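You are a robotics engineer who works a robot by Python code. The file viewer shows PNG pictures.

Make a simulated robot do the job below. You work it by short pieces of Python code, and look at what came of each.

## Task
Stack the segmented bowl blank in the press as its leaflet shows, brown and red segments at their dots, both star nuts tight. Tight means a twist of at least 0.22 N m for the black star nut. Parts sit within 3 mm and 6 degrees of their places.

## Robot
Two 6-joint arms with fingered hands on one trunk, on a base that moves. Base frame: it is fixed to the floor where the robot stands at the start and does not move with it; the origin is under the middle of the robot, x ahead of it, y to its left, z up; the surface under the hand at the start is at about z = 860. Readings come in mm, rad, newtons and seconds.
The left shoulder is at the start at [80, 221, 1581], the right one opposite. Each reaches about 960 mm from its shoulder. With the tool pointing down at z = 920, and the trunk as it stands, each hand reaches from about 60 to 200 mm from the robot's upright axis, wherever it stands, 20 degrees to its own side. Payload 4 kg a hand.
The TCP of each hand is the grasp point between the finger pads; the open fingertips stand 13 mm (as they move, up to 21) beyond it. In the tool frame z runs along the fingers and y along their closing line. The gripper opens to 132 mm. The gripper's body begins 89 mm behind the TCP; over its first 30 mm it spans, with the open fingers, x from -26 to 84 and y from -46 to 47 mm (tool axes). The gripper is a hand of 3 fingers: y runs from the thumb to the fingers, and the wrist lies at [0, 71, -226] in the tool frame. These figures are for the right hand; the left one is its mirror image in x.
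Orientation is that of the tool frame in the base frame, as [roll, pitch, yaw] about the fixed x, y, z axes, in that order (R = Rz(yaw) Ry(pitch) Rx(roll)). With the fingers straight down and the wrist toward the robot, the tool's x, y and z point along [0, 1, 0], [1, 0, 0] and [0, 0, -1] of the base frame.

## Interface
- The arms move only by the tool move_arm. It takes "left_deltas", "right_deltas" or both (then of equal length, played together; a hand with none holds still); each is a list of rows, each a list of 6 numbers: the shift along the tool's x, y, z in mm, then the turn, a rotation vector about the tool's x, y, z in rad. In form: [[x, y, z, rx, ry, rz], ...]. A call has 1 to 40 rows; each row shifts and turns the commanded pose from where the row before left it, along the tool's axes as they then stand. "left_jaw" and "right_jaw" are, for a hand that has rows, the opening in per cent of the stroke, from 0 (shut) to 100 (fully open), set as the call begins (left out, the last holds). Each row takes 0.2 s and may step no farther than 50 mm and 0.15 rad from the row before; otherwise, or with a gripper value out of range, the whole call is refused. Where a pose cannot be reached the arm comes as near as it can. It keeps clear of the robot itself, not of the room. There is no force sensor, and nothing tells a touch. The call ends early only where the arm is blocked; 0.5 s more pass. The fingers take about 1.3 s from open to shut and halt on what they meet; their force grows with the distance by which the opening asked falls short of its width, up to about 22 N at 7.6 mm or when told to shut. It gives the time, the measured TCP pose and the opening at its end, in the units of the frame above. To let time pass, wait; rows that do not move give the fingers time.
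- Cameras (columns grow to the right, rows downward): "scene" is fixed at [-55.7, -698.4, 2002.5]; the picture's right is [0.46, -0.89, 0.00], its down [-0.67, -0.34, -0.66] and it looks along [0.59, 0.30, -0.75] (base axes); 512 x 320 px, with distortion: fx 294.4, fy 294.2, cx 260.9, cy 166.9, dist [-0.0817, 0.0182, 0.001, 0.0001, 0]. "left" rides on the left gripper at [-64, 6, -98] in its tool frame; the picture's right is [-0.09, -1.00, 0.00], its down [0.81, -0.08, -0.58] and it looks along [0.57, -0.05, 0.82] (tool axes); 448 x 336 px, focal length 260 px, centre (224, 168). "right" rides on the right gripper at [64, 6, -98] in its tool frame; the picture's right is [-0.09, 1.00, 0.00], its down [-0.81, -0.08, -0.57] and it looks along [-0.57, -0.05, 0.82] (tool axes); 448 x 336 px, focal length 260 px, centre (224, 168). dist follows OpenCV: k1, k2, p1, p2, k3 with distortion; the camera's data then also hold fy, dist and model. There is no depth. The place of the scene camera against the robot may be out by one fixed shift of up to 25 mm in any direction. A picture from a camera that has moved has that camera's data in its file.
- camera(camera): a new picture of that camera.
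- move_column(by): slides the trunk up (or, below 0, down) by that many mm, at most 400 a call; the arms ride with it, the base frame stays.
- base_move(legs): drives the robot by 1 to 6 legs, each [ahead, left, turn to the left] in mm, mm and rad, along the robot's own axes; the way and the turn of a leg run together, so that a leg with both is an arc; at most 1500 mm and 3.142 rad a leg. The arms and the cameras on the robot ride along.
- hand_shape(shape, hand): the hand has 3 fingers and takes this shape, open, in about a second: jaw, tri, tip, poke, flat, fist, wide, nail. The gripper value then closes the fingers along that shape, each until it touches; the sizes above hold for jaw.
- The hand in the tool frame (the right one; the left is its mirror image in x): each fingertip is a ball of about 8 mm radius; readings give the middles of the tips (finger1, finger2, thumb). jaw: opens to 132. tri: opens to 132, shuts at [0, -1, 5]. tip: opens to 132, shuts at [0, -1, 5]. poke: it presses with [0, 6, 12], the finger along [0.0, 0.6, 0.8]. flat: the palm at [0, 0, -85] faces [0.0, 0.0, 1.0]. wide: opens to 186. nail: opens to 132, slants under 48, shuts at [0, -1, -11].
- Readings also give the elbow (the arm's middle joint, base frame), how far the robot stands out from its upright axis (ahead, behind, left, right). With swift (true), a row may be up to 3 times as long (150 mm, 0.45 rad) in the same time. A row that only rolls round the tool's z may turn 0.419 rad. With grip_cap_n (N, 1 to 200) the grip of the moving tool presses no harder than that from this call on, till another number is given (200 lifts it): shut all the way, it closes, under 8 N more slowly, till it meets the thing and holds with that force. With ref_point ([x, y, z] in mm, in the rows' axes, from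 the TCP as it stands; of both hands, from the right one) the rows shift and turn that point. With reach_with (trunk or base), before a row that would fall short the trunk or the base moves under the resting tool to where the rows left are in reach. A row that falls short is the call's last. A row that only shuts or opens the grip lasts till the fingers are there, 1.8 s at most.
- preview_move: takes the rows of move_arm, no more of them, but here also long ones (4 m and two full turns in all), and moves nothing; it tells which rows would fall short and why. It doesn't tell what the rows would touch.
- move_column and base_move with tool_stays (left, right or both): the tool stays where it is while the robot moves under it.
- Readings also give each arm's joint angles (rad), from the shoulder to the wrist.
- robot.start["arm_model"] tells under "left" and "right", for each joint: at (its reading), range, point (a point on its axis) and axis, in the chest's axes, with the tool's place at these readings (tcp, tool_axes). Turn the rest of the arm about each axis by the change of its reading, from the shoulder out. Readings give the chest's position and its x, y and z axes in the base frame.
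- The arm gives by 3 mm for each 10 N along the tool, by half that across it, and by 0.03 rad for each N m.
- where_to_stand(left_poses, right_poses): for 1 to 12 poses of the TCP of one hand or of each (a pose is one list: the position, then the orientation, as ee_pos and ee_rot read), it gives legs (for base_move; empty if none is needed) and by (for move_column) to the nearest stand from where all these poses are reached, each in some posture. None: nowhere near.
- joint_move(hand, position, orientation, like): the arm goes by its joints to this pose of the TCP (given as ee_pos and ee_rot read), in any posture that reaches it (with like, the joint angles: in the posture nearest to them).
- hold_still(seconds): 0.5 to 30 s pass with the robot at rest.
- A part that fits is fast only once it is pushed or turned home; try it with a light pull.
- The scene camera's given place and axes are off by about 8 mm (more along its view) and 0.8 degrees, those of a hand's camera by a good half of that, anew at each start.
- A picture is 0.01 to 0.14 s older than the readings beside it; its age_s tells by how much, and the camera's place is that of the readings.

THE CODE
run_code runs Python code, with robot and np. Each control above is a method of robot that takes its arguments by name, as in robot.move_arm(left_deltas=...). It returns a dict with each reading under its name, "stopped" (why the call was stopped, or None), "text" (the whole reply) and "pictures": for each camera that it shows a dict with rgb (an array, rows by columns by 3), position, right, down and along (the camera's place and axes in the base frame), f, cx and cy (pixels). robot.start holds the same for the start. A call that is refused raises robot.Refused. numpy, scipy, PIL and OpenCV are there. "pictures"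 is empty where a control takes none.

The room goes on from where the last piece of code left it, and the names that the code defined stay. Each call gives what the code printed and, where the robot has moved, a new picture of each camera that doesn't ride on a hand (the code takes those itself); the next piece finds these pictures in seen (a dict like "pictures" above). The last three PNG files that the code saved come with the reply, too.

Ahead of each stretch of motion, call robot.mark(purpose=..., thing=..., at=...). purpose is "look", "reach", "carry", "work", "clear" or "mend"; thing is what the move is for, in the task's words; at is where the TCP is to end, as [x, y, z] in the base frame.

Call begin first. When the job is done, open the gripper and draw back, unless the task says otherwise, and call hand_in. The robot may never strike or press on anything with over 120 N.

Request:
begin()

```text
The code runs in /workdir/runs/start0.
t: 0.0
left_ee_pos: [626.3, 269.8, 986.1]
left_ee_rot: [-3.141, 0.0, 1.57]
left_gripper_width: 131.9
left_shape: jaw
left_fingertips: [[-12.2, 73.5, 4.9], [11.6, 73.5, 5.0], [-0.1, -75.3, 4.5]]
left_joint angles: [0.08, 0.819, 0.0, 0.447, -0.054, -1.958, -0.082]
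left_elbow: [378.3, 247.2, 1353.4]
right_ee_pos: [613.6, -293.4, 986.3]
right_ee_rot: [-3.14, 0.001, 1.57]
right_gripper_width: 131.9
right_shape: jaw
right_fingertips: [[12.4, 74.9, 4.7], [-12.7, 74.0, 5.5], [0.2, -75.3, 4.0]]
right_joint angles: [0.12, 0.742, 0.0, 0.592, -0.086, -2.026, -0.131]
right_elbow: [360.5, -253.5, 1330.9]
trunk travel left (down, up): [-834.0, 6.0]
robot x, y, heading: [0.7, 2.7, -0.002]
stands out: [754.0, 290.0, 311.0, 337.0]
chest position: [5.9, -0.3, 1581.5]
chest axes: [[1.0, 0.0, -0.0038], [0.0, 1.0, 0.0001], [0.0038, -0.0001, 1.0]]
at 0 s; pictures: scene
```

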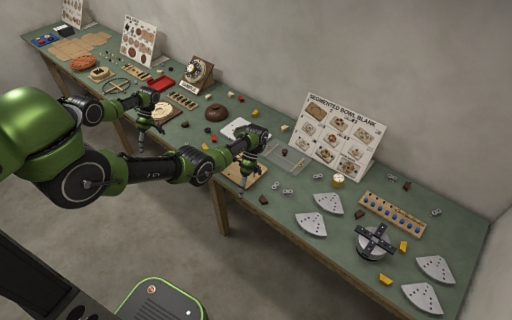

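```python
from PIL import Image
import cv2, json
print({k:(v if k not in('pictures','arm_model','text') else '...') for k,v in robot.start.items()})
print(json.dumps(robot.start['arm_model'],default=lambda o:np.array(o).tolist()))
def save(p,name,s=2,crop=None):
    im=Image.fromarray(np.asarray(p['rgb']).astype(np.uint8))
    if crop: im=im.crop(crop)
    im=im.resize((int(im.width*s),int(im.height*s)),Image.LANCZOS); im.save(name)
P={}
for c in ['scene','left','right']:
    r=robot.camera(camera=c); P[c]=r['pictures'][c]
    print({k:v for k,v in P[c].items() if k!='rgb'})
save(P['scene'],'s.png',3); save(P['left'],'l.png',2); save(P['right'],'r.png',2)
```

```text
{'stopped': None, 'text': '...', 't': 0.0, 'left_ee_pos': [626.3, 269.8, 986.1], 'left_ee_rot': [-3.141, 0.0, 1.57], 'left_gripper_width': 131.9, 'left_shape': 'jaw', 'left_fingertips': [[-12.2, 73.5, 4.9], [11.6, 73.5, 5.0], [-0.1, -75.3, 4.5]], 'left_joint angles': [0.08, 0.819, 0.0, 0.447, -0.054, -1.958, -0.082], 'left_elbow': [378.3, 247.2, 1353.4], 'right_ee_pos': [613.6, -293.4, 986.3], 'right_ee_rot': [-3.14, 0.001, 1.57], 'right_gripper_width': 131.9, 'right_shape': 'jaw', 'right_fingertips': [[12.4, 74.9, 4.7], [-12.7, 74.0, 5.5], [0.2, -75.3, 4.0]], 'right_joint angles': [0.12, 0.742, 0.0, 0.592, -0.086, -2.026, -0.131], 'right_elbow': [360.5, -253.5, 1330.9], 'trunk travel left (down, up)': [-834.0, 6.0], 'robot x, y, heading': [0.7, 2.7, -0.002], 'stands out': [754.0, 290.0, 311.0, 337.0], 'chest position': [5.9, -0.3, 1581.5], 'chest axes': [[1.0, 0.0, -0.0038], [0.0, 1.0, 0.0001], [0.0038, -0.0001, 1.0]], 'pictures': '...', 'arm_model': '...'}
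{"left": {"at": [0.07941, 0.81821, 0.0, 0.44715, -0.05498, -1.95913, -0.08186], "range": [[-1.8675, 1.8675], [-1.15192, 2.16421], [0.0, 0.0], [0.03491, 2.56563], [-2.86234, 2.86234], [-2.00713, 2.00713], [-3.00197, 3.00197]], "point": [[73.6, 220.9, 104.0], [74.0, 220.9, 0.4], [156.2, 227.4, -76.2], [373.6, 244.7, -227.1], [466.5, 252.1, -295.8], [687.9, 269.7, -365.0], [643.2, 269.7, -418.9]], "axis": [[-0.0038, 0.0001, 1.0], [0.0794, -0.9968, 0.0004], [0.0, 0.0, 0.0], [0.0794, -0.9968, 0.0004], [-0.9518, -0.0757, 0.2972], [0.063, -0.9967, -0.0521], [0.6381, 0.0001, 0.7699]], "slides": [false, false, false, false, false, false, false], "tcp": [618.5, 269.7, -591.0], "tool_axes": [[-0.0001, 1.0, -0.0001], [1.0, 0.0001, 0.0061], [0.0061, -0.0001, -1.0]]}, "right": {"at": [0.12078, 0.74264, 0.0, 0.59254, -0.08604, -2.02563, -0.13073], "range": [[-1.8675, 1.8675], [-1.15192, 2.16421], [0.0, 0.0], [0.03491, 2.56563], [-2.86234, 2.86234], [-2.00713, 2.00713], [-3.00197, 3.00197]], "point": [[73.6, -220.7, 104.0], [74.0, -220.7, 0.4], [149.9, -229.9, -82.2], [354.4, -254.7, -249.1], [451.5, -266.4, -311.2], [676.2, -293.7, -364.6], [631.6, -293.7, -418.5]], "axis": [[0.0038, -0.0001, -1.0], [-0.1205, -0.9927, -0.0004], [0.0, 0.0, 0.0], [-0.1205, -0.9927, -0.0004], [0.9662, -0.1171, -0.2298], [-0.1004, -0.9915, 0.0832], [-0.638, 0.0, -0.7701]], "slides": [false, false, false, false, false, false, false], "tcp": [606.9, -293.7, -590.7], "tool_axes": [[0.0, 1.0, 0.0], [1.0, 0.0, 0.0063], [0.0063, 0.0, -1.0]]}}
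{'position': array([ -55.7, -698.4, 2002.5]), 'right': array([ 0.4581, -0.8889,  0.    ]), 'down': array([-0.6673, -0.344 , -0.6606]), 'along': array([ 0.5872,  0.3026, -0.7508]), 'f': 294.4, 'cx': 260.9, 'cy': 166.9, 'fy': 294.2, 'dist': array([-0.0817,  0.0182,  0.001 ,  0.0001,  0.    ]), 'model': 'radial', 'age_s': 0.084}
{'position': array([ 632.1,  206.5, 1083.2]), 'right': array([-0.9958, -0.0913,  0.0035]), 'down': array([-0.0725,  0.8136,  0.5768]), 'along': array([-0.0555,  0.5742, -0.8169]), 'f': 260.3, 'cx': 224.0, 'cy': 168.0, 'age_s': 0.089}
{'position': array([ 622. , -230.3, 1083.1]), 'right': array([ 0.9956, -0.0935, -0.0024]), 'down': array([-0.0752, -0.8148,  0.5749]), 'along': array([-0.0557, -0.5721, -0.8183]), 'f': 260.3, 'cx': 224.0, 'cy': 168.0, 'age_s': 0.081}
at 0 s; pictures: s.png, l.png, r.png
```

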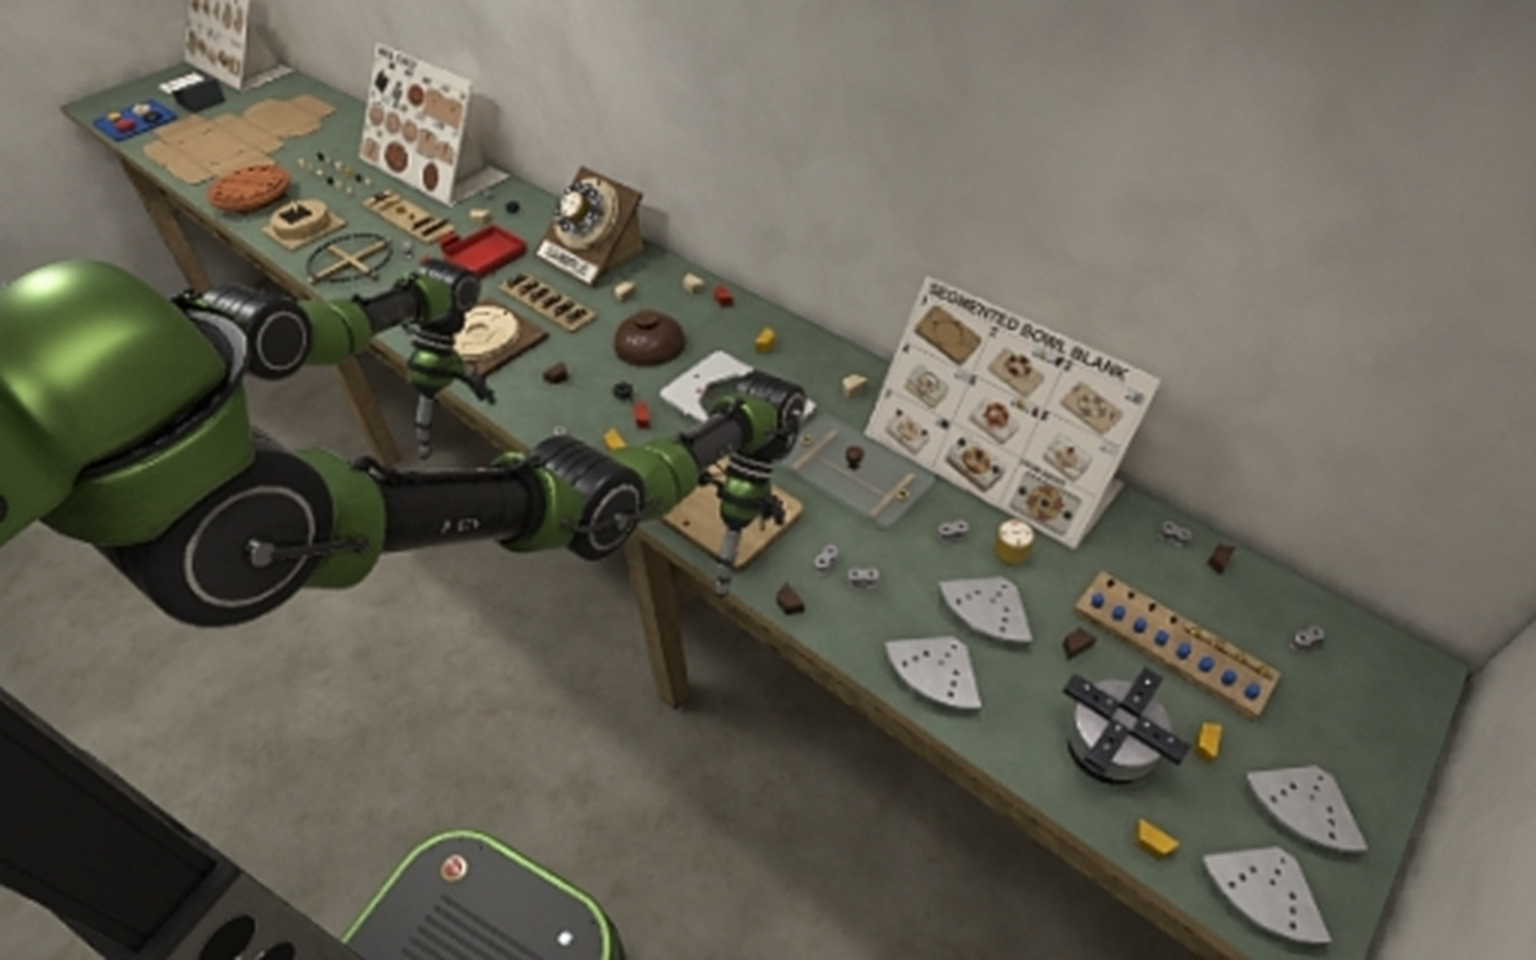

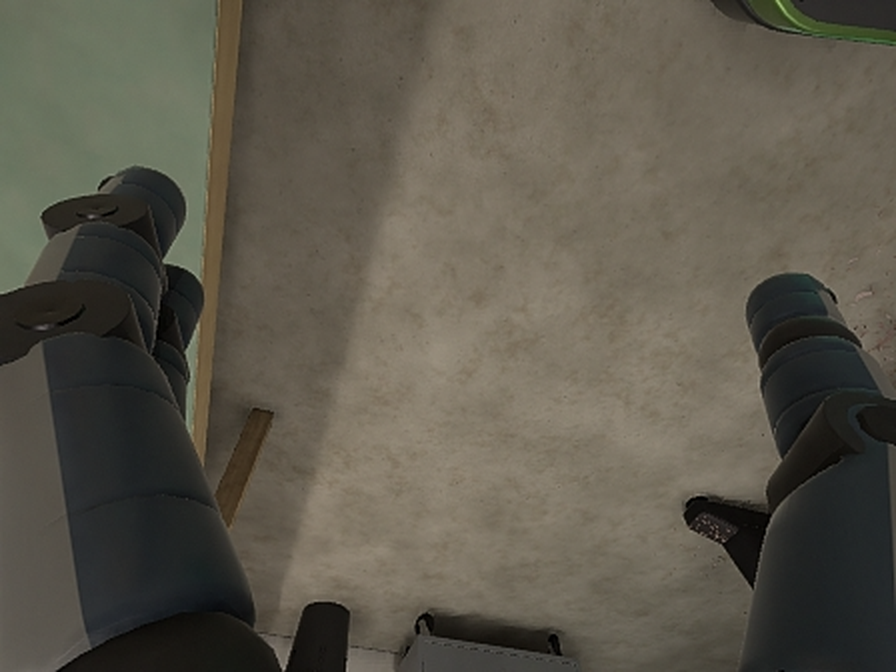

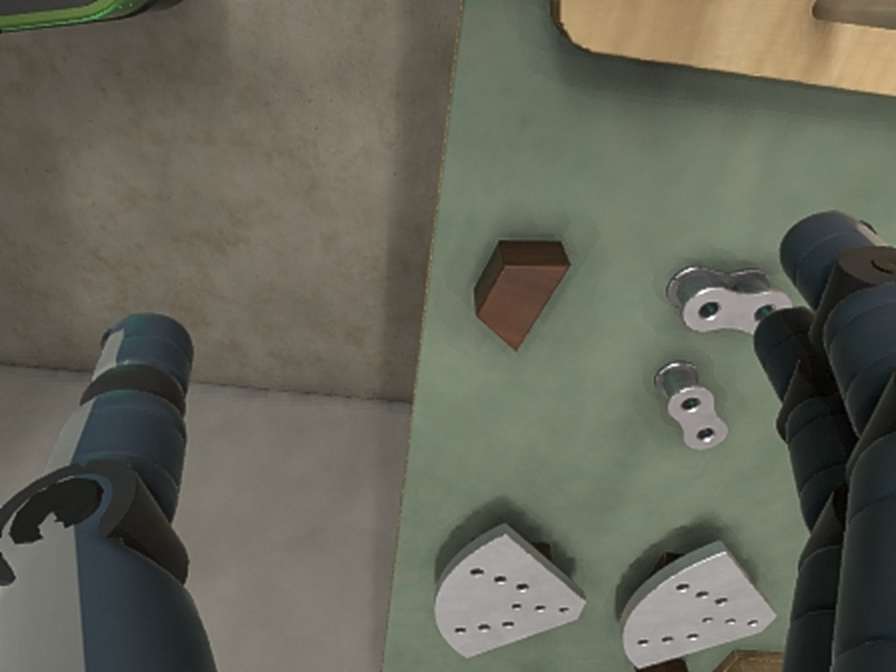

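```python
save(P['scene'],'a.png',9,(280,85,395,190)); save(P['scene'],'b.png',7,(160,70,320,215)); save(P['scene'],'c.png',6,(270,160,500,320))
def ray(p,u,v):
    K=np.array([[p['f'],0,p['cx']],[0,p.get('fy',p['f']),p['cy']],[0,0,1.]])
    d=np.array(p.get('dist',np.zeros(5)),float)
    x,y=cv2.undistortPoints(np.array([[[u,v]]],float),K,d)[0,0]
    r=x*np.array(p['right'])+y*np.array(p['down'])+np.array(p['along'])
    return r/np.linalg.norm(r)
def bp(p,u,v,z=860):
    r=ray(p,u,v); o=np.array(p['position']); return o+r*(z-o[2])/r[2]
def proj(p,X):
    X=np.atleast_2d(np.array(X,float))-np.array(p['position'])
    c=np.stack([X@np.array(p['right']),X@np.array(p['down']),X@np.array(p['along'])],1)
    K=np.array([[p['f'],0,p['cx']],[0,p.get('fy',p['f']),p['cy']],[0,0,1.]])
    d=np.array(p.get('dist',np.zeros(5)),float)
    return cv2.projectPoints(c,np.zeros(3),np.zeros(3),K,d)[0][:,0]
np.set_printoptions(precision=1,suppress=True)
for n,(u,v) in dict(leafL=(866,437),leafR=(1076,548),brown1=(790,600),brown2=(1078,642),brown3=(1221,557),brown4=(555,373),y1=(1210,742),y2=(1156,840),y3=(765,340),y4=(615,440),r1=(641,415),r2=(723,296),p1=(625,291),p2=(693,284),p3=(854,385),p4=(480,215),nut=(623,391),nut2=(513,207),bowl=(650,340),white=(720,380),glass=(860,470),board=(740,520),brass=(1015,545),edge=(1180,945),edge2=(640,535),back=(1470,665)).items():
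    print(n,bp(P['scene'],u/3,v/3,865))
```

```text
leafL [1042.4 -304.4  865. ]
leafR [ 963.6 -718.4  865. ]
brown1 [ 655.4 -344.8  865. ]
brown2 [ 785.4 -769.3  865. ]
brown3 [1056.4 -941.7  865. ]
brown4 [927.3 316.1 865. ]
y1 [ 707.3 -983.1  865. ]
y2 [ 532.6 -943.9  865. ]
y3 [1207.7   -6.4  865. ]
y4 [825.  101.3 865. ]
r1 [902.9  95.7 865. ]
r2 [1300.9  146.5  865. ]
p1 [1220.1  347.7  865. ]
p2 [1309.8  227.9  865. ]
p3 [1163.9 -225.8  865. ]
p4 [1326.7  853.   865. ]
nut [944.  164.5 865. ]
nut2 [1392.5  802.5  865. ]
bowl [1100.4  204.2  865. ]
white [1057.4   13.1  865. ]
glass [ 961.1 -328.4  865. ]
board [ 762.5 -195.9  865. ]
brass [ 923.1 -625.7  865. ]
edge [  415.  -1000.4   865. ]
edge2 [657.8 -63.9 865. ]
back [ 1019.9 -1333.5   865. ]
at 0 s; pictures: a.png, b.png, c.png
```

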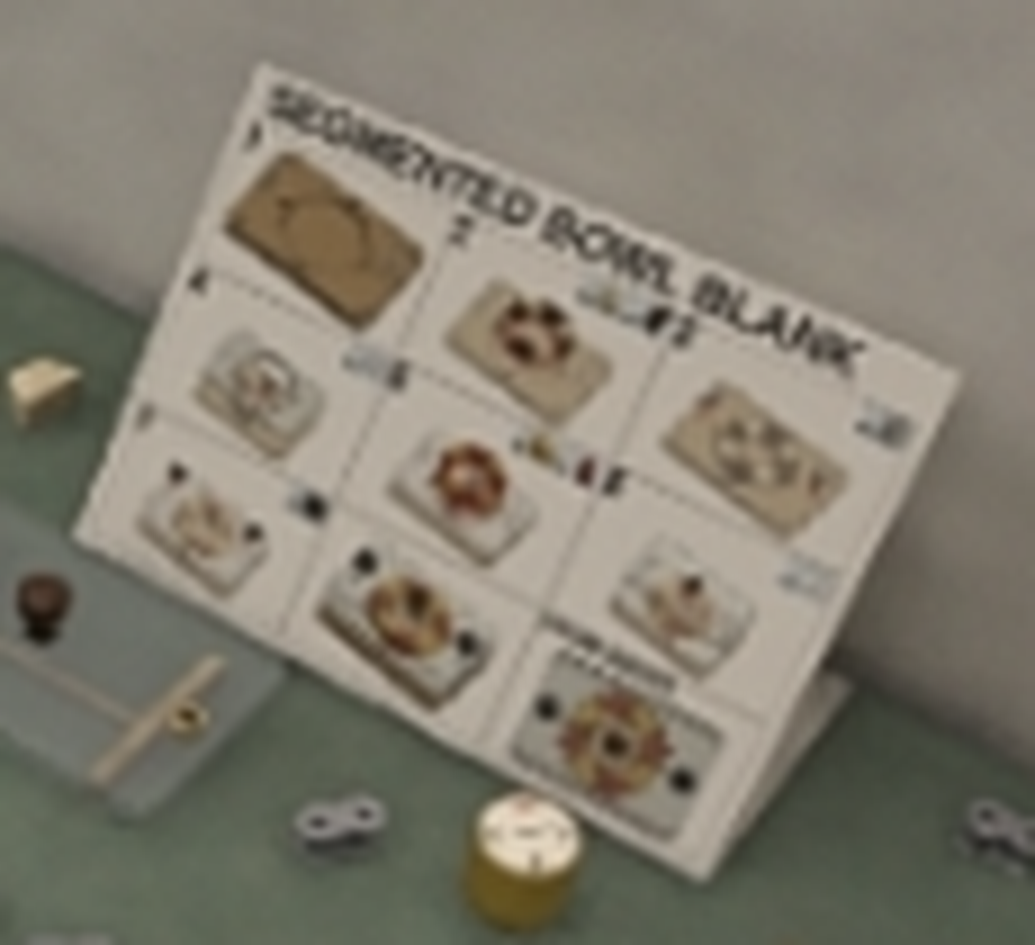

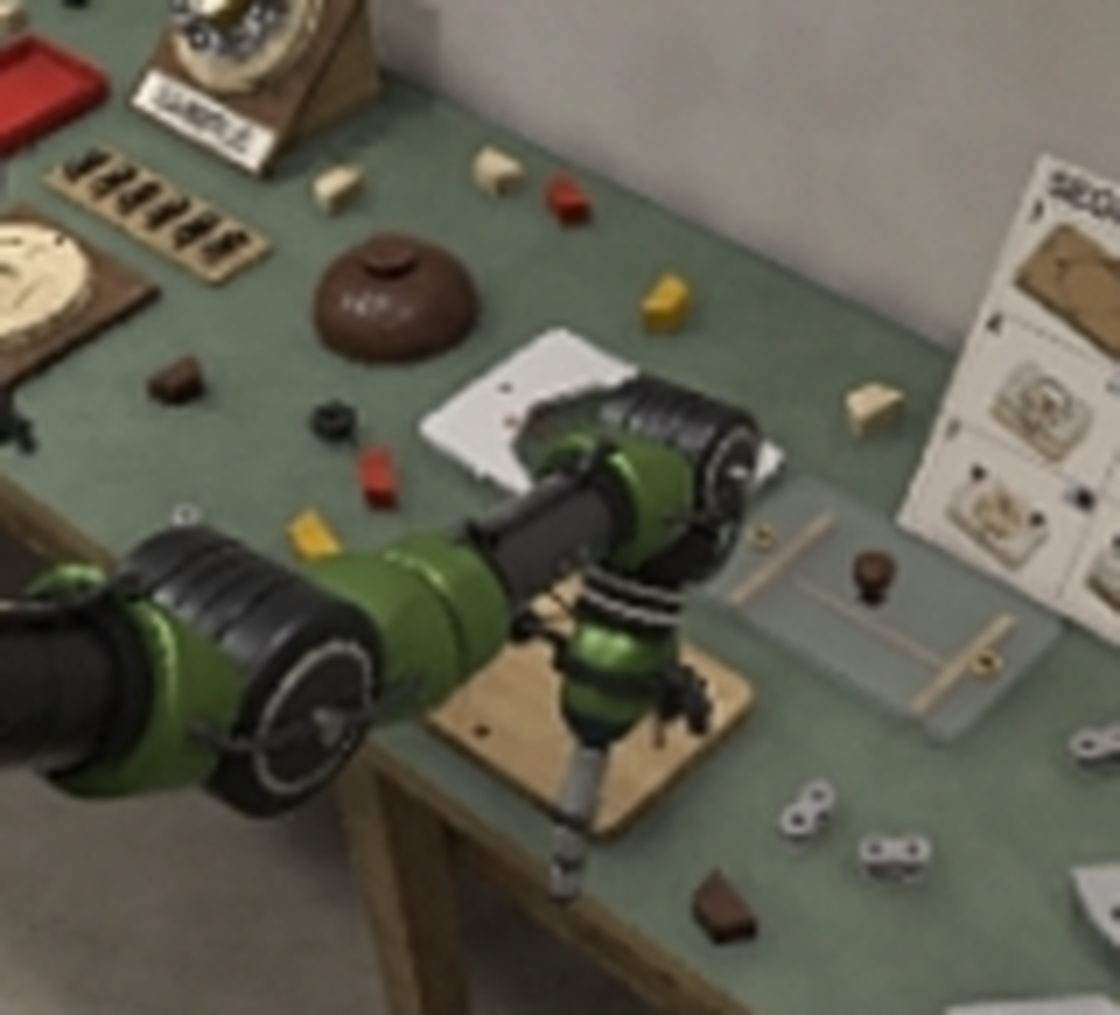

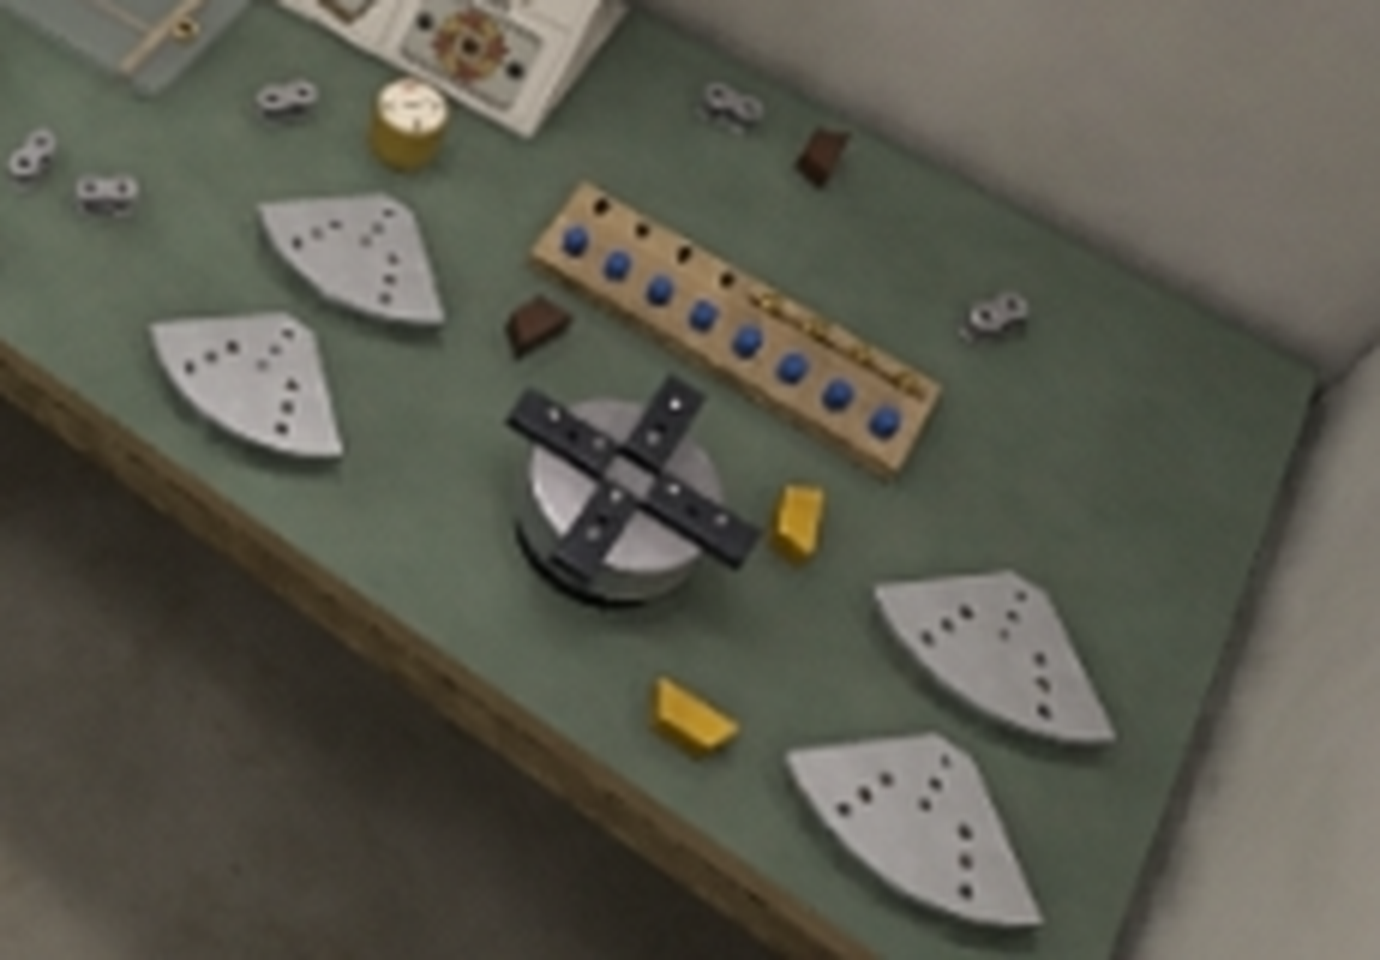

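```python
from scipy.spatial.transform import Rotation as Rot, Slerp
from scipy.optimize import least_squares
AM=robot.start['arm_model']
def rpy(r): return Rot.from_euler('xyz',r).as_matrix()
def rv(v): return Rot.from_rotvec(v).as_matrix()
def Rz(a): return rv([0,0,a])
def fk(h,q,full=False):
    m=AM[h]; R=np.eye(3); t=np.zeros(3); pts=[]
    for i in range(7):
        p=np.array(m['point'][i]); pts.append(R@p+t)
        if i==2: continue
        a=np.array(m['axis'][i]); a=a/np.linalg.norm(a)
        Ri=rv(a*(q[i]-m['at'][i])); ti=p-Ri@p
        t=R@ti+t; R=R@Ri
    T=np.array(m['tool_axes']).T
    u,_,vt=np.linalg.svd(T); T=u@vt
    if full: return R@np.array(m['tcp'])+t,R@T,pts
    return R@np.array(m['tcp'])+t,R@T
S=dict(robot.start)
for h in ['left','right']:
    p,R=fk(h,S[h+'_joint angles']); C=np.array(S['chest axes']).T
    print(C@p+S['chest position'],S[h+'_ee_pos']); print(np.round(C@R,3).tolist())
sc=P['scene']
for z in [150,200,250,300]:
    print(z,[bp(sc,u/3,v/3,z) for u,v in [(345,940),(420,845),(465,832),(520,850),(590,910),(615,955)]])
print('leg',bp(sc,668/3,705/3,0),bp(sc,688/3,700/3,0),'leg2',bp(sc,385/3,455/3,0))
print('edge',[bp(sc,u/3,v/3,860) for u,v in [(65,107),(400,360),(700,575),(900,728),(1200,945)]])
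print('back',[bp(sc,u/3,v/3,860) for u,v in [(1470,665),(1200,520),(800,315),(560,205)]])
print('edgeR',[bp(P['right'],u/2,v/2,860) for u,v in [(462,5),(425,300),(387,665)]])
print('edgeL',[bp(P['left'],u/2,v/2,860) for u,v in [(219,5),(205,280),(192,450)]])
print('brown1',[bp(P['right'],u/2,v/2,878) for u,v in [(504,266),(570,266),(517,350),(476,313)]],[bp(P['right'],u/2,v/2,860) for u,v in [(499,240),(562,240)]])
```

```text
[622.8 269.6 988.5] [626.3, 269.8, 986.1]
[[-0.001, 1.0, 0.004], [1.0, 0.001, -0.001], [-0.001, 0.004, -1.0]]
[ 610.  -293.4  988. ] [613.6, -293.4, 986.3]
[[-0.001, 1.0, 0.001], [1.0, 0.001, 0.0], [0.0, 0.001, -1.0]]
150 [array([-44.4, 289.9, 150. ]), array([177.2, 286.4, 150. ]), array([245.6, 219.5, 150. ]), array([270.9,  91. , 150. ]), array([ 239.8, -109.8,  150. ]), array([ 191.9, -202.2,  150. ])]
200 [array([-44.7, 263.3, 200. ]), array([170.9, 259.8, 200. ]), array([237.4, 194.7, 200. ]), array([262.1,  69.7, 200. ]), array([ 231.8, -125.7,  200. ]), array([ 185.2, -215.6,  200. ])]
250 [array([-45. , 236.6, 250. ]), array([164.6, 233.2, 250. ]), array([229.3, 170. , 250. ]), array([253.3,  48.4, 250. ]), array([ 223.8, -141.5,  250. ]), array([ 178.5, -229. ,  250. ])]
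300 [array([-45.3, 209.9, 300. ]), array([158.4, 206.6, 300. ]), array([221.2, 145.2, 300. ]), array([244.5,  27.1, 300. ]), array([ 215.8, -157.4,  300. ]), array([ 171.9, -242.4,  300. ])]
leg [768.2  51.3   0. ] [803.7  13.9   0. ] leg2 [1098.7 1337.7   -0. ]
edge [array([1277.9, 2551.8,  860. ]), array([820.7, 634.3, 860. ]), array([ 635.7, -192.7,  860. ]), array([ 533.6, -581.1,  860. ]), array([  427.8, -1024.3,   860. ])]
back [array([ 1024.7, -1336.2,   860. ]), array([1127.9, -896.3,  860. ]), array([1322.3,  -29.6,  860. ]), array([1458.3,  707.4,  860. ])]
edgeR [array([ 625.6, -241. ,  860. ]), array([ 597.4, -363.3,  860. ]), array([ 514.1, -758.3,  860. ])]
edgeL [array([712.8, 224.8, 860. ]), array([737.8, 340.7, 860. ]), array([767. , 463.5, 860. ])]
brown1 [array([ 636.1, -338.5,  878. ]), array([ 665. , -341.2,  878. ]), array([ 641. , -385.2,  878. ]), array([ 622.3, -361.8,  878. ])] [array([ 635.4, -334.3,  860. ]), array([ 664.5, -337. ,  860. ])]
at 0 s; pictures: none, as the robot has not moved
```

```python
import pickle
BA=np.radians(-12.5); U=np.array([np.cos(BA),np.sin(BA),0]); V=np.array([-np.sin(BA),np.cos(BA),0]); Z=np.array([0,0,1.])
def B(u,v,z): return u*U+v*V+z*Z
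def toB(p): p=np.array(p); return np.array([p@U,p@V,p[2]])
def upd(r):
    for k,v in r.items():
        if k not in('pictures','text'): S[k]=v
    if r.get('stopped'): print('STOPPED',r['stopped'])
    return r
def pose(h): return np.array(S[h+'_ee_pos'],float),rpy(S[h+'_ee_rot'])
def down(yaw): return Rz(yaw)@np.diag([1,-1,-1.])
def eul(R): return Rot.from_matrix(R).as_euler('xyz')
def ang(Ra,Rb): return Rot.from_matrix(Ra.T@Rb).magnitude()
def chest(): return np.array(S['chest position'],float),np.array(S['chest axes'],float).T
IDX=[0,1,3,4,5,6]
def ik(h,p,R,q0=None,ch=None):
    c,C=ch or chest()
    pl=C.T@(np.array(p)-c); Rl=C.T@R
    rg=np.array(AM[h]['range'])[IDX]
    q0=np.array(S[h+'_joint angles'] if q0 is None else q0,float)
    def f(x):
        q=np.zeros(7); q[IDX]=x; a,b=fk(h,q)
        return np.r_[a-pl,200*Rot.from_matrix(Rl.T@b).as_rotvec()]
    s=least_squares(f,np.clip(q0[IDX],rg[:,0]+1e-4,rg[:,1]-1e-4),bounds=(rg[:,0],rg[:,1]),max_nfev=60)
    q=np.zeros(7); q[IDX]=s.x
    return q,np.linalg.norm(s.fun)
def to_rows(p,R,poses):
    rows=[]
    for p2,R2 in poses:
        rows.append([*(R.T@(p2-p)),*Rot.from_matrix(R.T@R2).as_rotvec()]); p,R=p2,R2
    return [[float(x) for x in r] for r in rows]
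def dense(p,R,wps,blend=25):
    # polyline through waypoints with rounded corners; returns dense poses and cost per step
    ps=[np.array(p,float)];Rs=[R]
    for w in wps:
        p2,R2=np.array(w[0],float),w[1]
        p1,R1=ps[-1],Rs[-1]; v=Rot.from_matrix(R1.T@R2).as_rotvec()
        n=max(1,int(max(np.linalg.norm(p2-p1),np.linalg.norm(v)*330)/2))
        for i in range(1,n+1): ps.append(p1+(p2-p1)*i/n); Rs.append(R1@rv(v*i/n))
    ps=np.array(ps); Q=Rot.from_matrix(np.array(Rs)).as_quat()
    for i in range(1,len(Q)):
        if Q[i]@Q[i-1]<0: Q[i]*=-1
    k=int(blend/2); N=len(ps); ps2=ps.copy(); Q2=Q.copy()
    for i in range(N):
        w=min(k,i//2,(N-1-i)//2)
        ps2[i]=ps[i-w:i+w+1].mean(0); Q2[i]=Q[i-w:i+w+1].mean(0)
    return ps2,Rot.from_quat(Q2)
def sample(ps,Rs,step=42,n=None,end=0.3,start=0.45):
    c=np.maximum(np.linalg.norm(np.diff(ps,axis=0),axis=1),(Rs[:-1].inv()*Rs[1:]).magnitude()*333)
    s=np.r_[0,np.cumsum(c+1e-9)]; L=s[-1]
    def prof(n):
        i=np.arange(n); return np.minimum(1,np.minimum(start+0.35*i,end+0.3*i[::-1]))
    if n is None:
        n=1
        while prof(n).sum()*step<L: n+=1
    w=prof(n); t=np.cumsum(w)/w.sum()*L
    sl=Slerp(s,Rs); t=np.clip(t,0,L)
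    return [(np.array([np.interp(x,s,ps[:,k]) for k in range(3)]),sl(x).as_matrix()) for x in t]
def plan(h,wps,step=42,n=None,blend=25,frm=None,**k):
    p,R=frm or pose(h)
    ps,Rs=dense(p,R,wps,blend); return sample(ps,Rs,step,n,**k)
def check(h,poses,q0=None,ch=None,verbose=True):
    q=np.array(S[h+'_joint angles'] if q0 is None else q0,float); worst=0; dq=0; rg=np.array(AM[h]['range'])[IDX]; mg=9
    for p,R in poses:
        q2,e=ik(h,p,R,q,ch); worst=max(worst,e); dq=max(dq,abs(q2-q).max()); q=q2
        mg=min(mg,(q[IDX]-rg[:,0]).min(),(rg[:,1]-q[IDX]).min())
    if verbose: print(h,'rows',len(poses),'ikerr %.1f dq %.2f margin %.2f'%(worst,dq,mg),'q',np.round(q,2).tolist())
    return worst,dq,mg,q
CAM={'right':(np.array([64,6,-98.]),),'left':(np.array([-64,6,-98.]),)}
for h in CAM:
    p,R=pose(h); pc=P[h]
    CAM[h]=(R.T@(pc['position']-p),R.T@np.array([pc['right'],pc['down'],pc['along']]).T)
    print(CAM[h][0],np.round(CAM[h][1].T,3).tolist())
# leaflet top corners
BL=bp(sc,866/3,437/3,862); BR=bp(sc,1076/3,548/3,862); lat=(BL-BR)/np.linalg.norm(BL-BR)
for b,(u,v) in [(BL,(926,276)),(BR,(1161,378))]:
    r=ray(sc,u/3,v/3); t=((b-sc['position'])@lat)/(r@lat); print(toB(b),toB(sc['position']+t*r))
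```

```text
[ 63.    8.2 -96.9] [[-0.093, 0.996, 0.001], [-0.815, -0.075, -0.574], [-0.571, -0.054, 0.819]]
[-63.3   5.8 -97.1] [[-0.092, -0.996, -0.003], [0.814, -0.073, -0.577], [0.574, -0.055, 0.817]]
[1086.2  -69.9  862. ] [1234.4  -65.5 1133.1]
[1098.8 -492.3  862. ] [1244.9 -487.9 1133.2]
at 0 s; pictures: none, as the robot has not moved
```

```python
def camR(h,along,dn):
    along=np.array(along,float); along/=np.linalg.norm(along); dn=np.array(dn,float); dn-=along*(dn@along); dn/=np.linalg.norm(dn)
    Rc=np.array([np.cross(dn,along),dn,along]).T
    R=Rc@CAM[h][1].T; u,_,vt=np.linalg.svd(R); return u@vt
def campose(h,pos,along,dn):
    R=camR(h,along,dn); return np.array(pos)-R@CAM[h][0],R
LOG=[]
def move(h=None,poses=None,jaw=None,both=None,**k):
    a={}
    items=both or {h:(poses,jaw)}
    for hh,(ps,j) in items.items():
        p,R=pose(hh); a[hh+'_deltas']=to_rows(p,R,ps)
        if j is not None: a[hh+'_jaw']=float(j)
    r=upd(robot.move_arm(**a,**k))
    for hh,(ps,j) in items.items():
        p,R=pose(hh); print(hh,'t',S['t'],'atB',toB(p),'err',toB(p-ps[-1][0]),'%.3f'%ang(R,ps[-1][1]),'w',S[hh+'_gripper_width'])
    return r
PIC={}
def pic(c,name=None,s=2,rot=False):
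    r=robot.camera(camera=c); upd(r); p=r['pictures'][c]
    if c!='scene': p['tcp']=pose(c)
    if name:
        PIC[name]=p
        im=Image.fromarray(np.asarray(p['rgb']).astype(np.uint8)); im=im.resize((int(im.width*s),int(im.height*s)),Image.LANCZOS)
        if rot: im=im.rotate(180)
        im.save(name+'.png')
    return p
t=np.radians(30)
pr,Rr=campose('right',[938-290,-279+40,1130],[np.cos(t),0,-np.sin(t)],[0,0,1])
pl,Rl=np.array([510,340,1100.]),down(0)
a=plan('right',[(pr,Rr)]); b=plan('left',[(pl,Rl)],n=len(a)); check('right',a); check('left',b)
print(pr,eul(Rr))
print(robot.preview_move(right_deltas=to_rows(*pose('right'),a),left_deltas=to_rows(*pose('left'),b))['text'])
```

```text
right rows 16 ikerr 0.0 dq 0.09 margin 0.02 q [-0.09, 0.53, 0.0, 1.13, -0.77, -1.31, -1.34]
left rows 16 ikerr 34.5 dq 0.41 margin 0.00 q [0.11, 0.18, 0.0, 1.81, -0.72, -1.82, -1.93]
[ 746.5 -241.2 1069. ] [-3.1  0.4 -3. ]
left hand would fall short: row 2, 3, 4, 5, 6, 7, 8, 9, 10, 11, 12, 13, 14, 15, 16 (row 2: joint 5 at its end (1 is at the shoulder); short by 8.0 mm and 0.07 rad; another posture of the arm reaches the last pose; with reach_with the robot looks for a place from which the rows are in reach)
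left fingertips at the last pose, as now bent (base frame): [[495.0, 266.0, 1096.0], [519.0, 266.0, 1096.0], [506.0, 415.0, 1097.0]]
right fingertips at the last pose, as now bent (base frame): [[730.0, -169.0, 1058.0], [751.0, -166.0, 1068.0], [753.0, -316.0, 1070.0]]
at 0 s; pictures: scene
```

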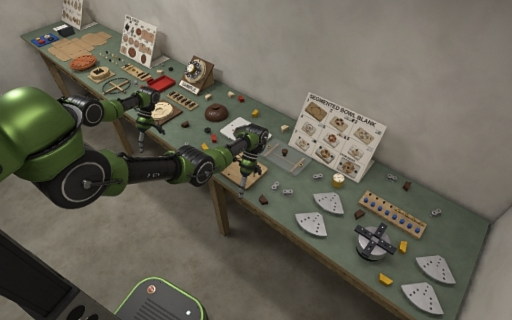

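```python
Rl=rv([0,-0.15,0])@down(0); pl=np.array([540,330,1100.])
p0,R0=pose('left')
b=plan('left',[(p0+[-5,10,25],rv([0,-0.15,0])@down(0.9)),(pl,Rl)],n=16); w=check('left',b)
tx=robot.preview_move(right_deltas=to_rows(*pose('right'),a),left_deltas=to_rows(*pose('left'),b))['text']; print(tx)
if 'short' not in tx:
    robot.mark(purpose='look',thing='leaflet and parts of the bowl blank',at=pr.tolist())
    r=move(both={'right':(a,None),'left':(b,None)}); print(r['text'])
    pic('scene','s1',3); pic('left','l1',2,True); pic('right','r1',2,True)
```

```text
left rows 16 ikerr 2.2 dq 0.15 margin 0.00 q [0.09, 0.17, 0.0, 1.82, -0.69, -1.72, -1.81]
left hand would fall short: row 3, 4 (row 3: joint 5 at its end (1 is at the shoulder); short by 4.0 mm and 0.052 rad; another posture of the arm reaches the last pose; with reach_with the robot looks for a place from which the rows are in reach)
left fingertips at the last pose, as now bent (base frame): [[525.0, 256.0, 1094.0], [549.0, 256.0, 1098.0], [537.0, 405.0, 1097.0]]
right fingertips at the last pose, as now bent (base frame): [[730.0, -169.0, 1058.0], [751.0, -166.0, 1068.0], [753.0, -316.0, 1070.0]]
at 0 s; pictures: scene
```

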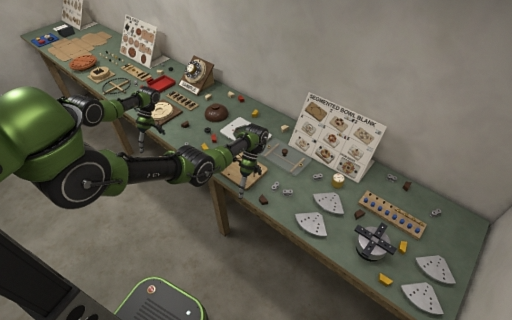

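```python
def fkw(h,q,ch=None):
    c,C=ch or chest(); p,R=fk(h,q); return c+C@p,C@R
def jdense(h,p0,R0,q0,p1,R1,q1,ch=None):
    a0,b0=fkw(h,q0,ch); a1,b1=fkw(h,q1,ch)
    e0=Rot.from_matrix(R0@b0.T).as_rotvec(); e1=Rot.from_matrix(R1@b1.T).as_rotvec()
    out=[]
    for s in np.linspace(0,1,31)[1:]:
        p,R=fkw(h,np.array(q0)*(1-s)+np.array(q1)*s,ch)
        out.append((p+(p0-a0)*(1-s)+(p1-a1)*s,rv(e0*(1-s)+e1*s)@R))
    return out
q0=np.array(S['left_joint angles']); q1,e=ik('left',pl,Rl)
b=plan('left',jdense('left',p0,R0,q0,pl,Rl,q1),n=16); check('left',b); print(np.array([x[0] for x in b]))
tx=robot.preview_move(right_deltas=to_rows(*pose('right'),a),left_deltas=to_rows(*pose('left'),b))['text']; print(tx)
if 'short' not in tx:
    robot.mark(purpose='look',thing='leaflet and parts of the bowl blank',at=pr.tolist())
    r=move(both={'right':(a,None),'left':(b,None)}); print(r['text'])
    pic('scene','s1',3); pic('left','l1',2,True); pic('right','r1',2,True)
```

```text
left rows 16 ikerr 0.0 dq 0.13 margin 0.11 q [0.09, 0.17, 0.0, 1.82, -0.69, -1.72, -1.81]
[[ 630.5  270.1  985.5]
 [ 637.   270.8  985.4]
 [ 643.4  271.6  986.5]
 [ 647.5  272.6  989.2]
 [ 649.4  274.   993.3]
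 [ 648.8  275.8  998.7]
 [ 645.8  278.2 1005.4]
 [ 640.4  281.3 1013.2]
 [ 632.5  285.2 1022.2]
 [ 622.2  290.2 1032.3]
 [ 609.5  296.3 1043.7]
 [ 594.5  303.5 1056.4]
 [ 577.1  311.9 1070.5]
 [ 559.5  320.5 1084.6]
 [ 546.7  326.7 1094.7]
 [ 540.   330.  1100. ]]
every row is in reach
left fingertips at the last pose, as now bent (base frame): [[526.0, 255.0, 1094.0], [549.0, 255.0, 1098.0], [537.0, 404.0, 1097.0]]
right fingertips at the last pose, as now bent (base frame): [[730.0, -169.0, 1058.0], [751.0, -166.0, 1068.0], [753.0, -316.0, 1070.0]]
right t 4.4 atB [ 779.3  -72.8 1069.4] err [-1.6  1.1  0.4] 0.003 w 131.9
left t 4.4 atB [ 452.   439.9 1101. ] err [-3.8  0.8  1. ] 0.002 w 131.9
t: 4.4
left_ee_pos: [536.5, 331.6, 1101.0]
left_ee_rot: [3.141, -0.15, -0.002]
left_gripper_width: 131.9
left_shape: jaw
left_fingertips: [[-12.2, 73.5, 4.9], [11.6, 73.5, 5.0], [-0.1, -75.3, 4.5]]
left_joint angles: [0.094, 0.152, 0.0, 1.852, -0.689, -1.728, -1.82]
left_elbow: [173.6, 231.2, 1216.1]
right_ee_pos: [745.1, -239.8, 1069.4]
right_ee_rot: [-3.1, 0.436, -3.042]
right_gripper_width: 131.9
right_shape: jaw
right_fingertips: [[12.4, 74.9, 4.7], [-12.7, 74.0, 5.5], [0.2, -75.3, 4.0]]
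right_joint angles: [-0.089, 0.515, 0.0, 1.166, -0.764, -1.325, -1.351]
right_elbow: [295.9, -202.8, 1275.6]
left joints allow a turn about the tool's z of: [1.222, -0.349]
right joints allow a turn about the tool's z of: [4.712, -1.222]
trunk travel left (down, up): [-834.0, 6.0]
robot x, y, heading: [0.7, 2.7, -0.002]
stands out: [765.0, 290.0, 418.0, 327.0]
chest position: [4.2, 1.7, 1580.8]
chest axes: [[1.0, 0.0, -0.0028], [0.0, 1.0, -0.0002], [0.0028, 0.0002, 1.0]]
at 4 s; pictures: scene, s1.png, l1.png, r1.png
```

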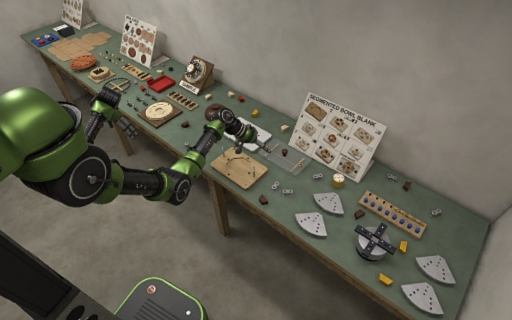

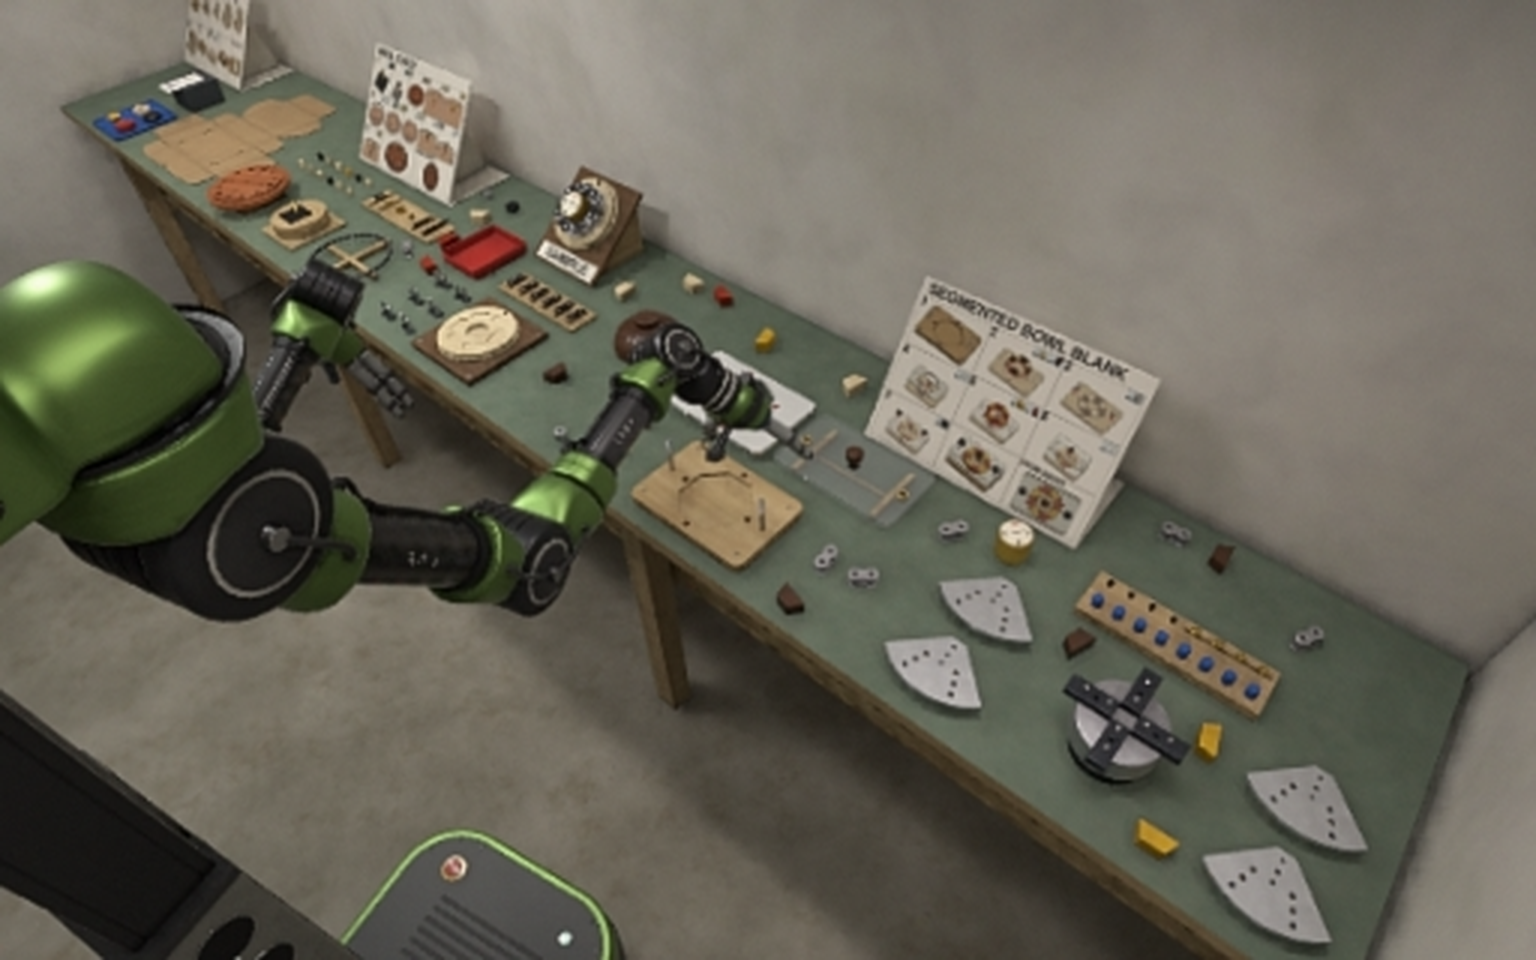

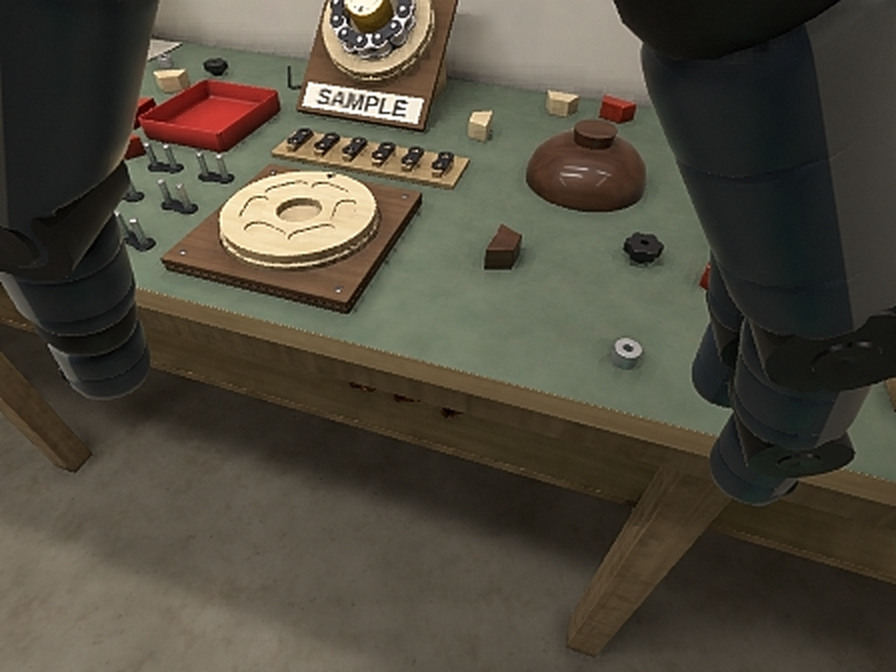

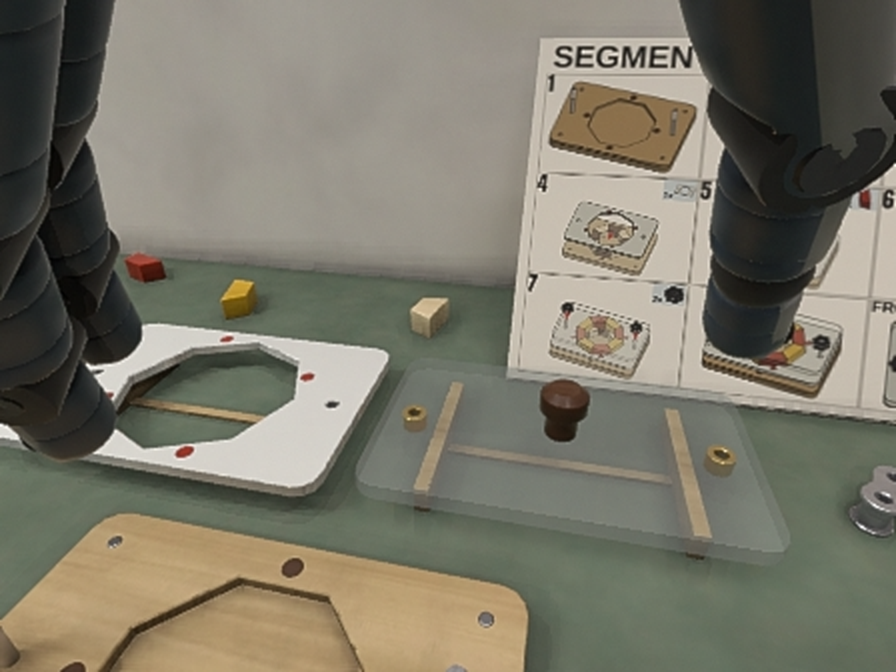

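```python
def base_leg(u,v,hd=BA):
    x,y,h=S['robot x, y, heading']; T=B(u,v,0)
    d=Rz(-h)@(T-np.array([x,y,0])); w=hd-h
    if abs(w)>1e-4:
        M=np.array([[np.sin(w),np.cos(w)-1],[1-np.cos(w),np.sin(w)]])/w; d=np.linalg.solve(M,d[:2])
    return [float(d[0]),float(d[1]),float(w)]
def base_to(u,v,hd=BA,**k):
    r=upd(robot.base_move(legs=[base_leg(u,v,hd)],**k)); x,y,h=S['robot x, y, heading']
    print('t',S['t'],'base',toB([x,y,0]),'%.3f'%h,'L',toB(pose('left')[0]),'R',toB(pose('right')[0])); return r
robot.mark(purpose='look',thing='leaflet',at=B(1035,-280,1069).tolist())
r=base_to(290,-40); print(r['text'])
pic('scene','s2',3); pic('left','l2',2,True); pic('right','r2',3,True)
```

```text
t 7.3 base [288.4 -42.7   0. ] -0.216 L [ 824.8  288.7 1101.5] R [1034.5 -282.7 1069. ]
t: 7.3
left_ee_pos: [867.7, 103.3, 1101.5]
left_ee_rot: [3.141, -0.15, -0.217]
left_gripper_width: 131.9
left_shape: jaw
left_fingertips: [[-12.2, 73.5, 4.9], [11.6, 73.5, 5.0], [-0.1, -75.3, 4.5]]
left_joint angles: [0.094, 0.154, 0.0, 1.85, -0.689, -1.728, -1.82]
left_elbow: [486.5, 83.9, 1217.5]
right_ee_pos: [948.8, -499.9, 1069.0]
right_ee_rot: [-3.101, 0.433, 3.025]
right_gripper_width: 131.9
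right_shape: jaw
right_fingertips: [[12.4, 74.9, 4.7], [-12.7, 74.0, 5.5], [0.2, -75.3, 4.0]]
right_joint angles: [-0.089, 0.515, 0.0, 1.166, -0.764, -1.325, -1.351]
right_elbow: [518.8, -364.9, 1272.6]
trunk travel left (down, up): [-834.0, 6.0]
robot x, y, heading: [272.3, -104.1, -0.216]
stands out: [766.0, 290.0, 417.0, 328.0]
chest position: [277.1, -106.1, 1580.6]
chest axes: [[0.977, -0.213, -0.0041], [0.2131, 0.977, 0.0001], [0.004, -0.001, 1.0]]
at 7 s; pictures: scene, s2.png, l2.png, r2.png
```

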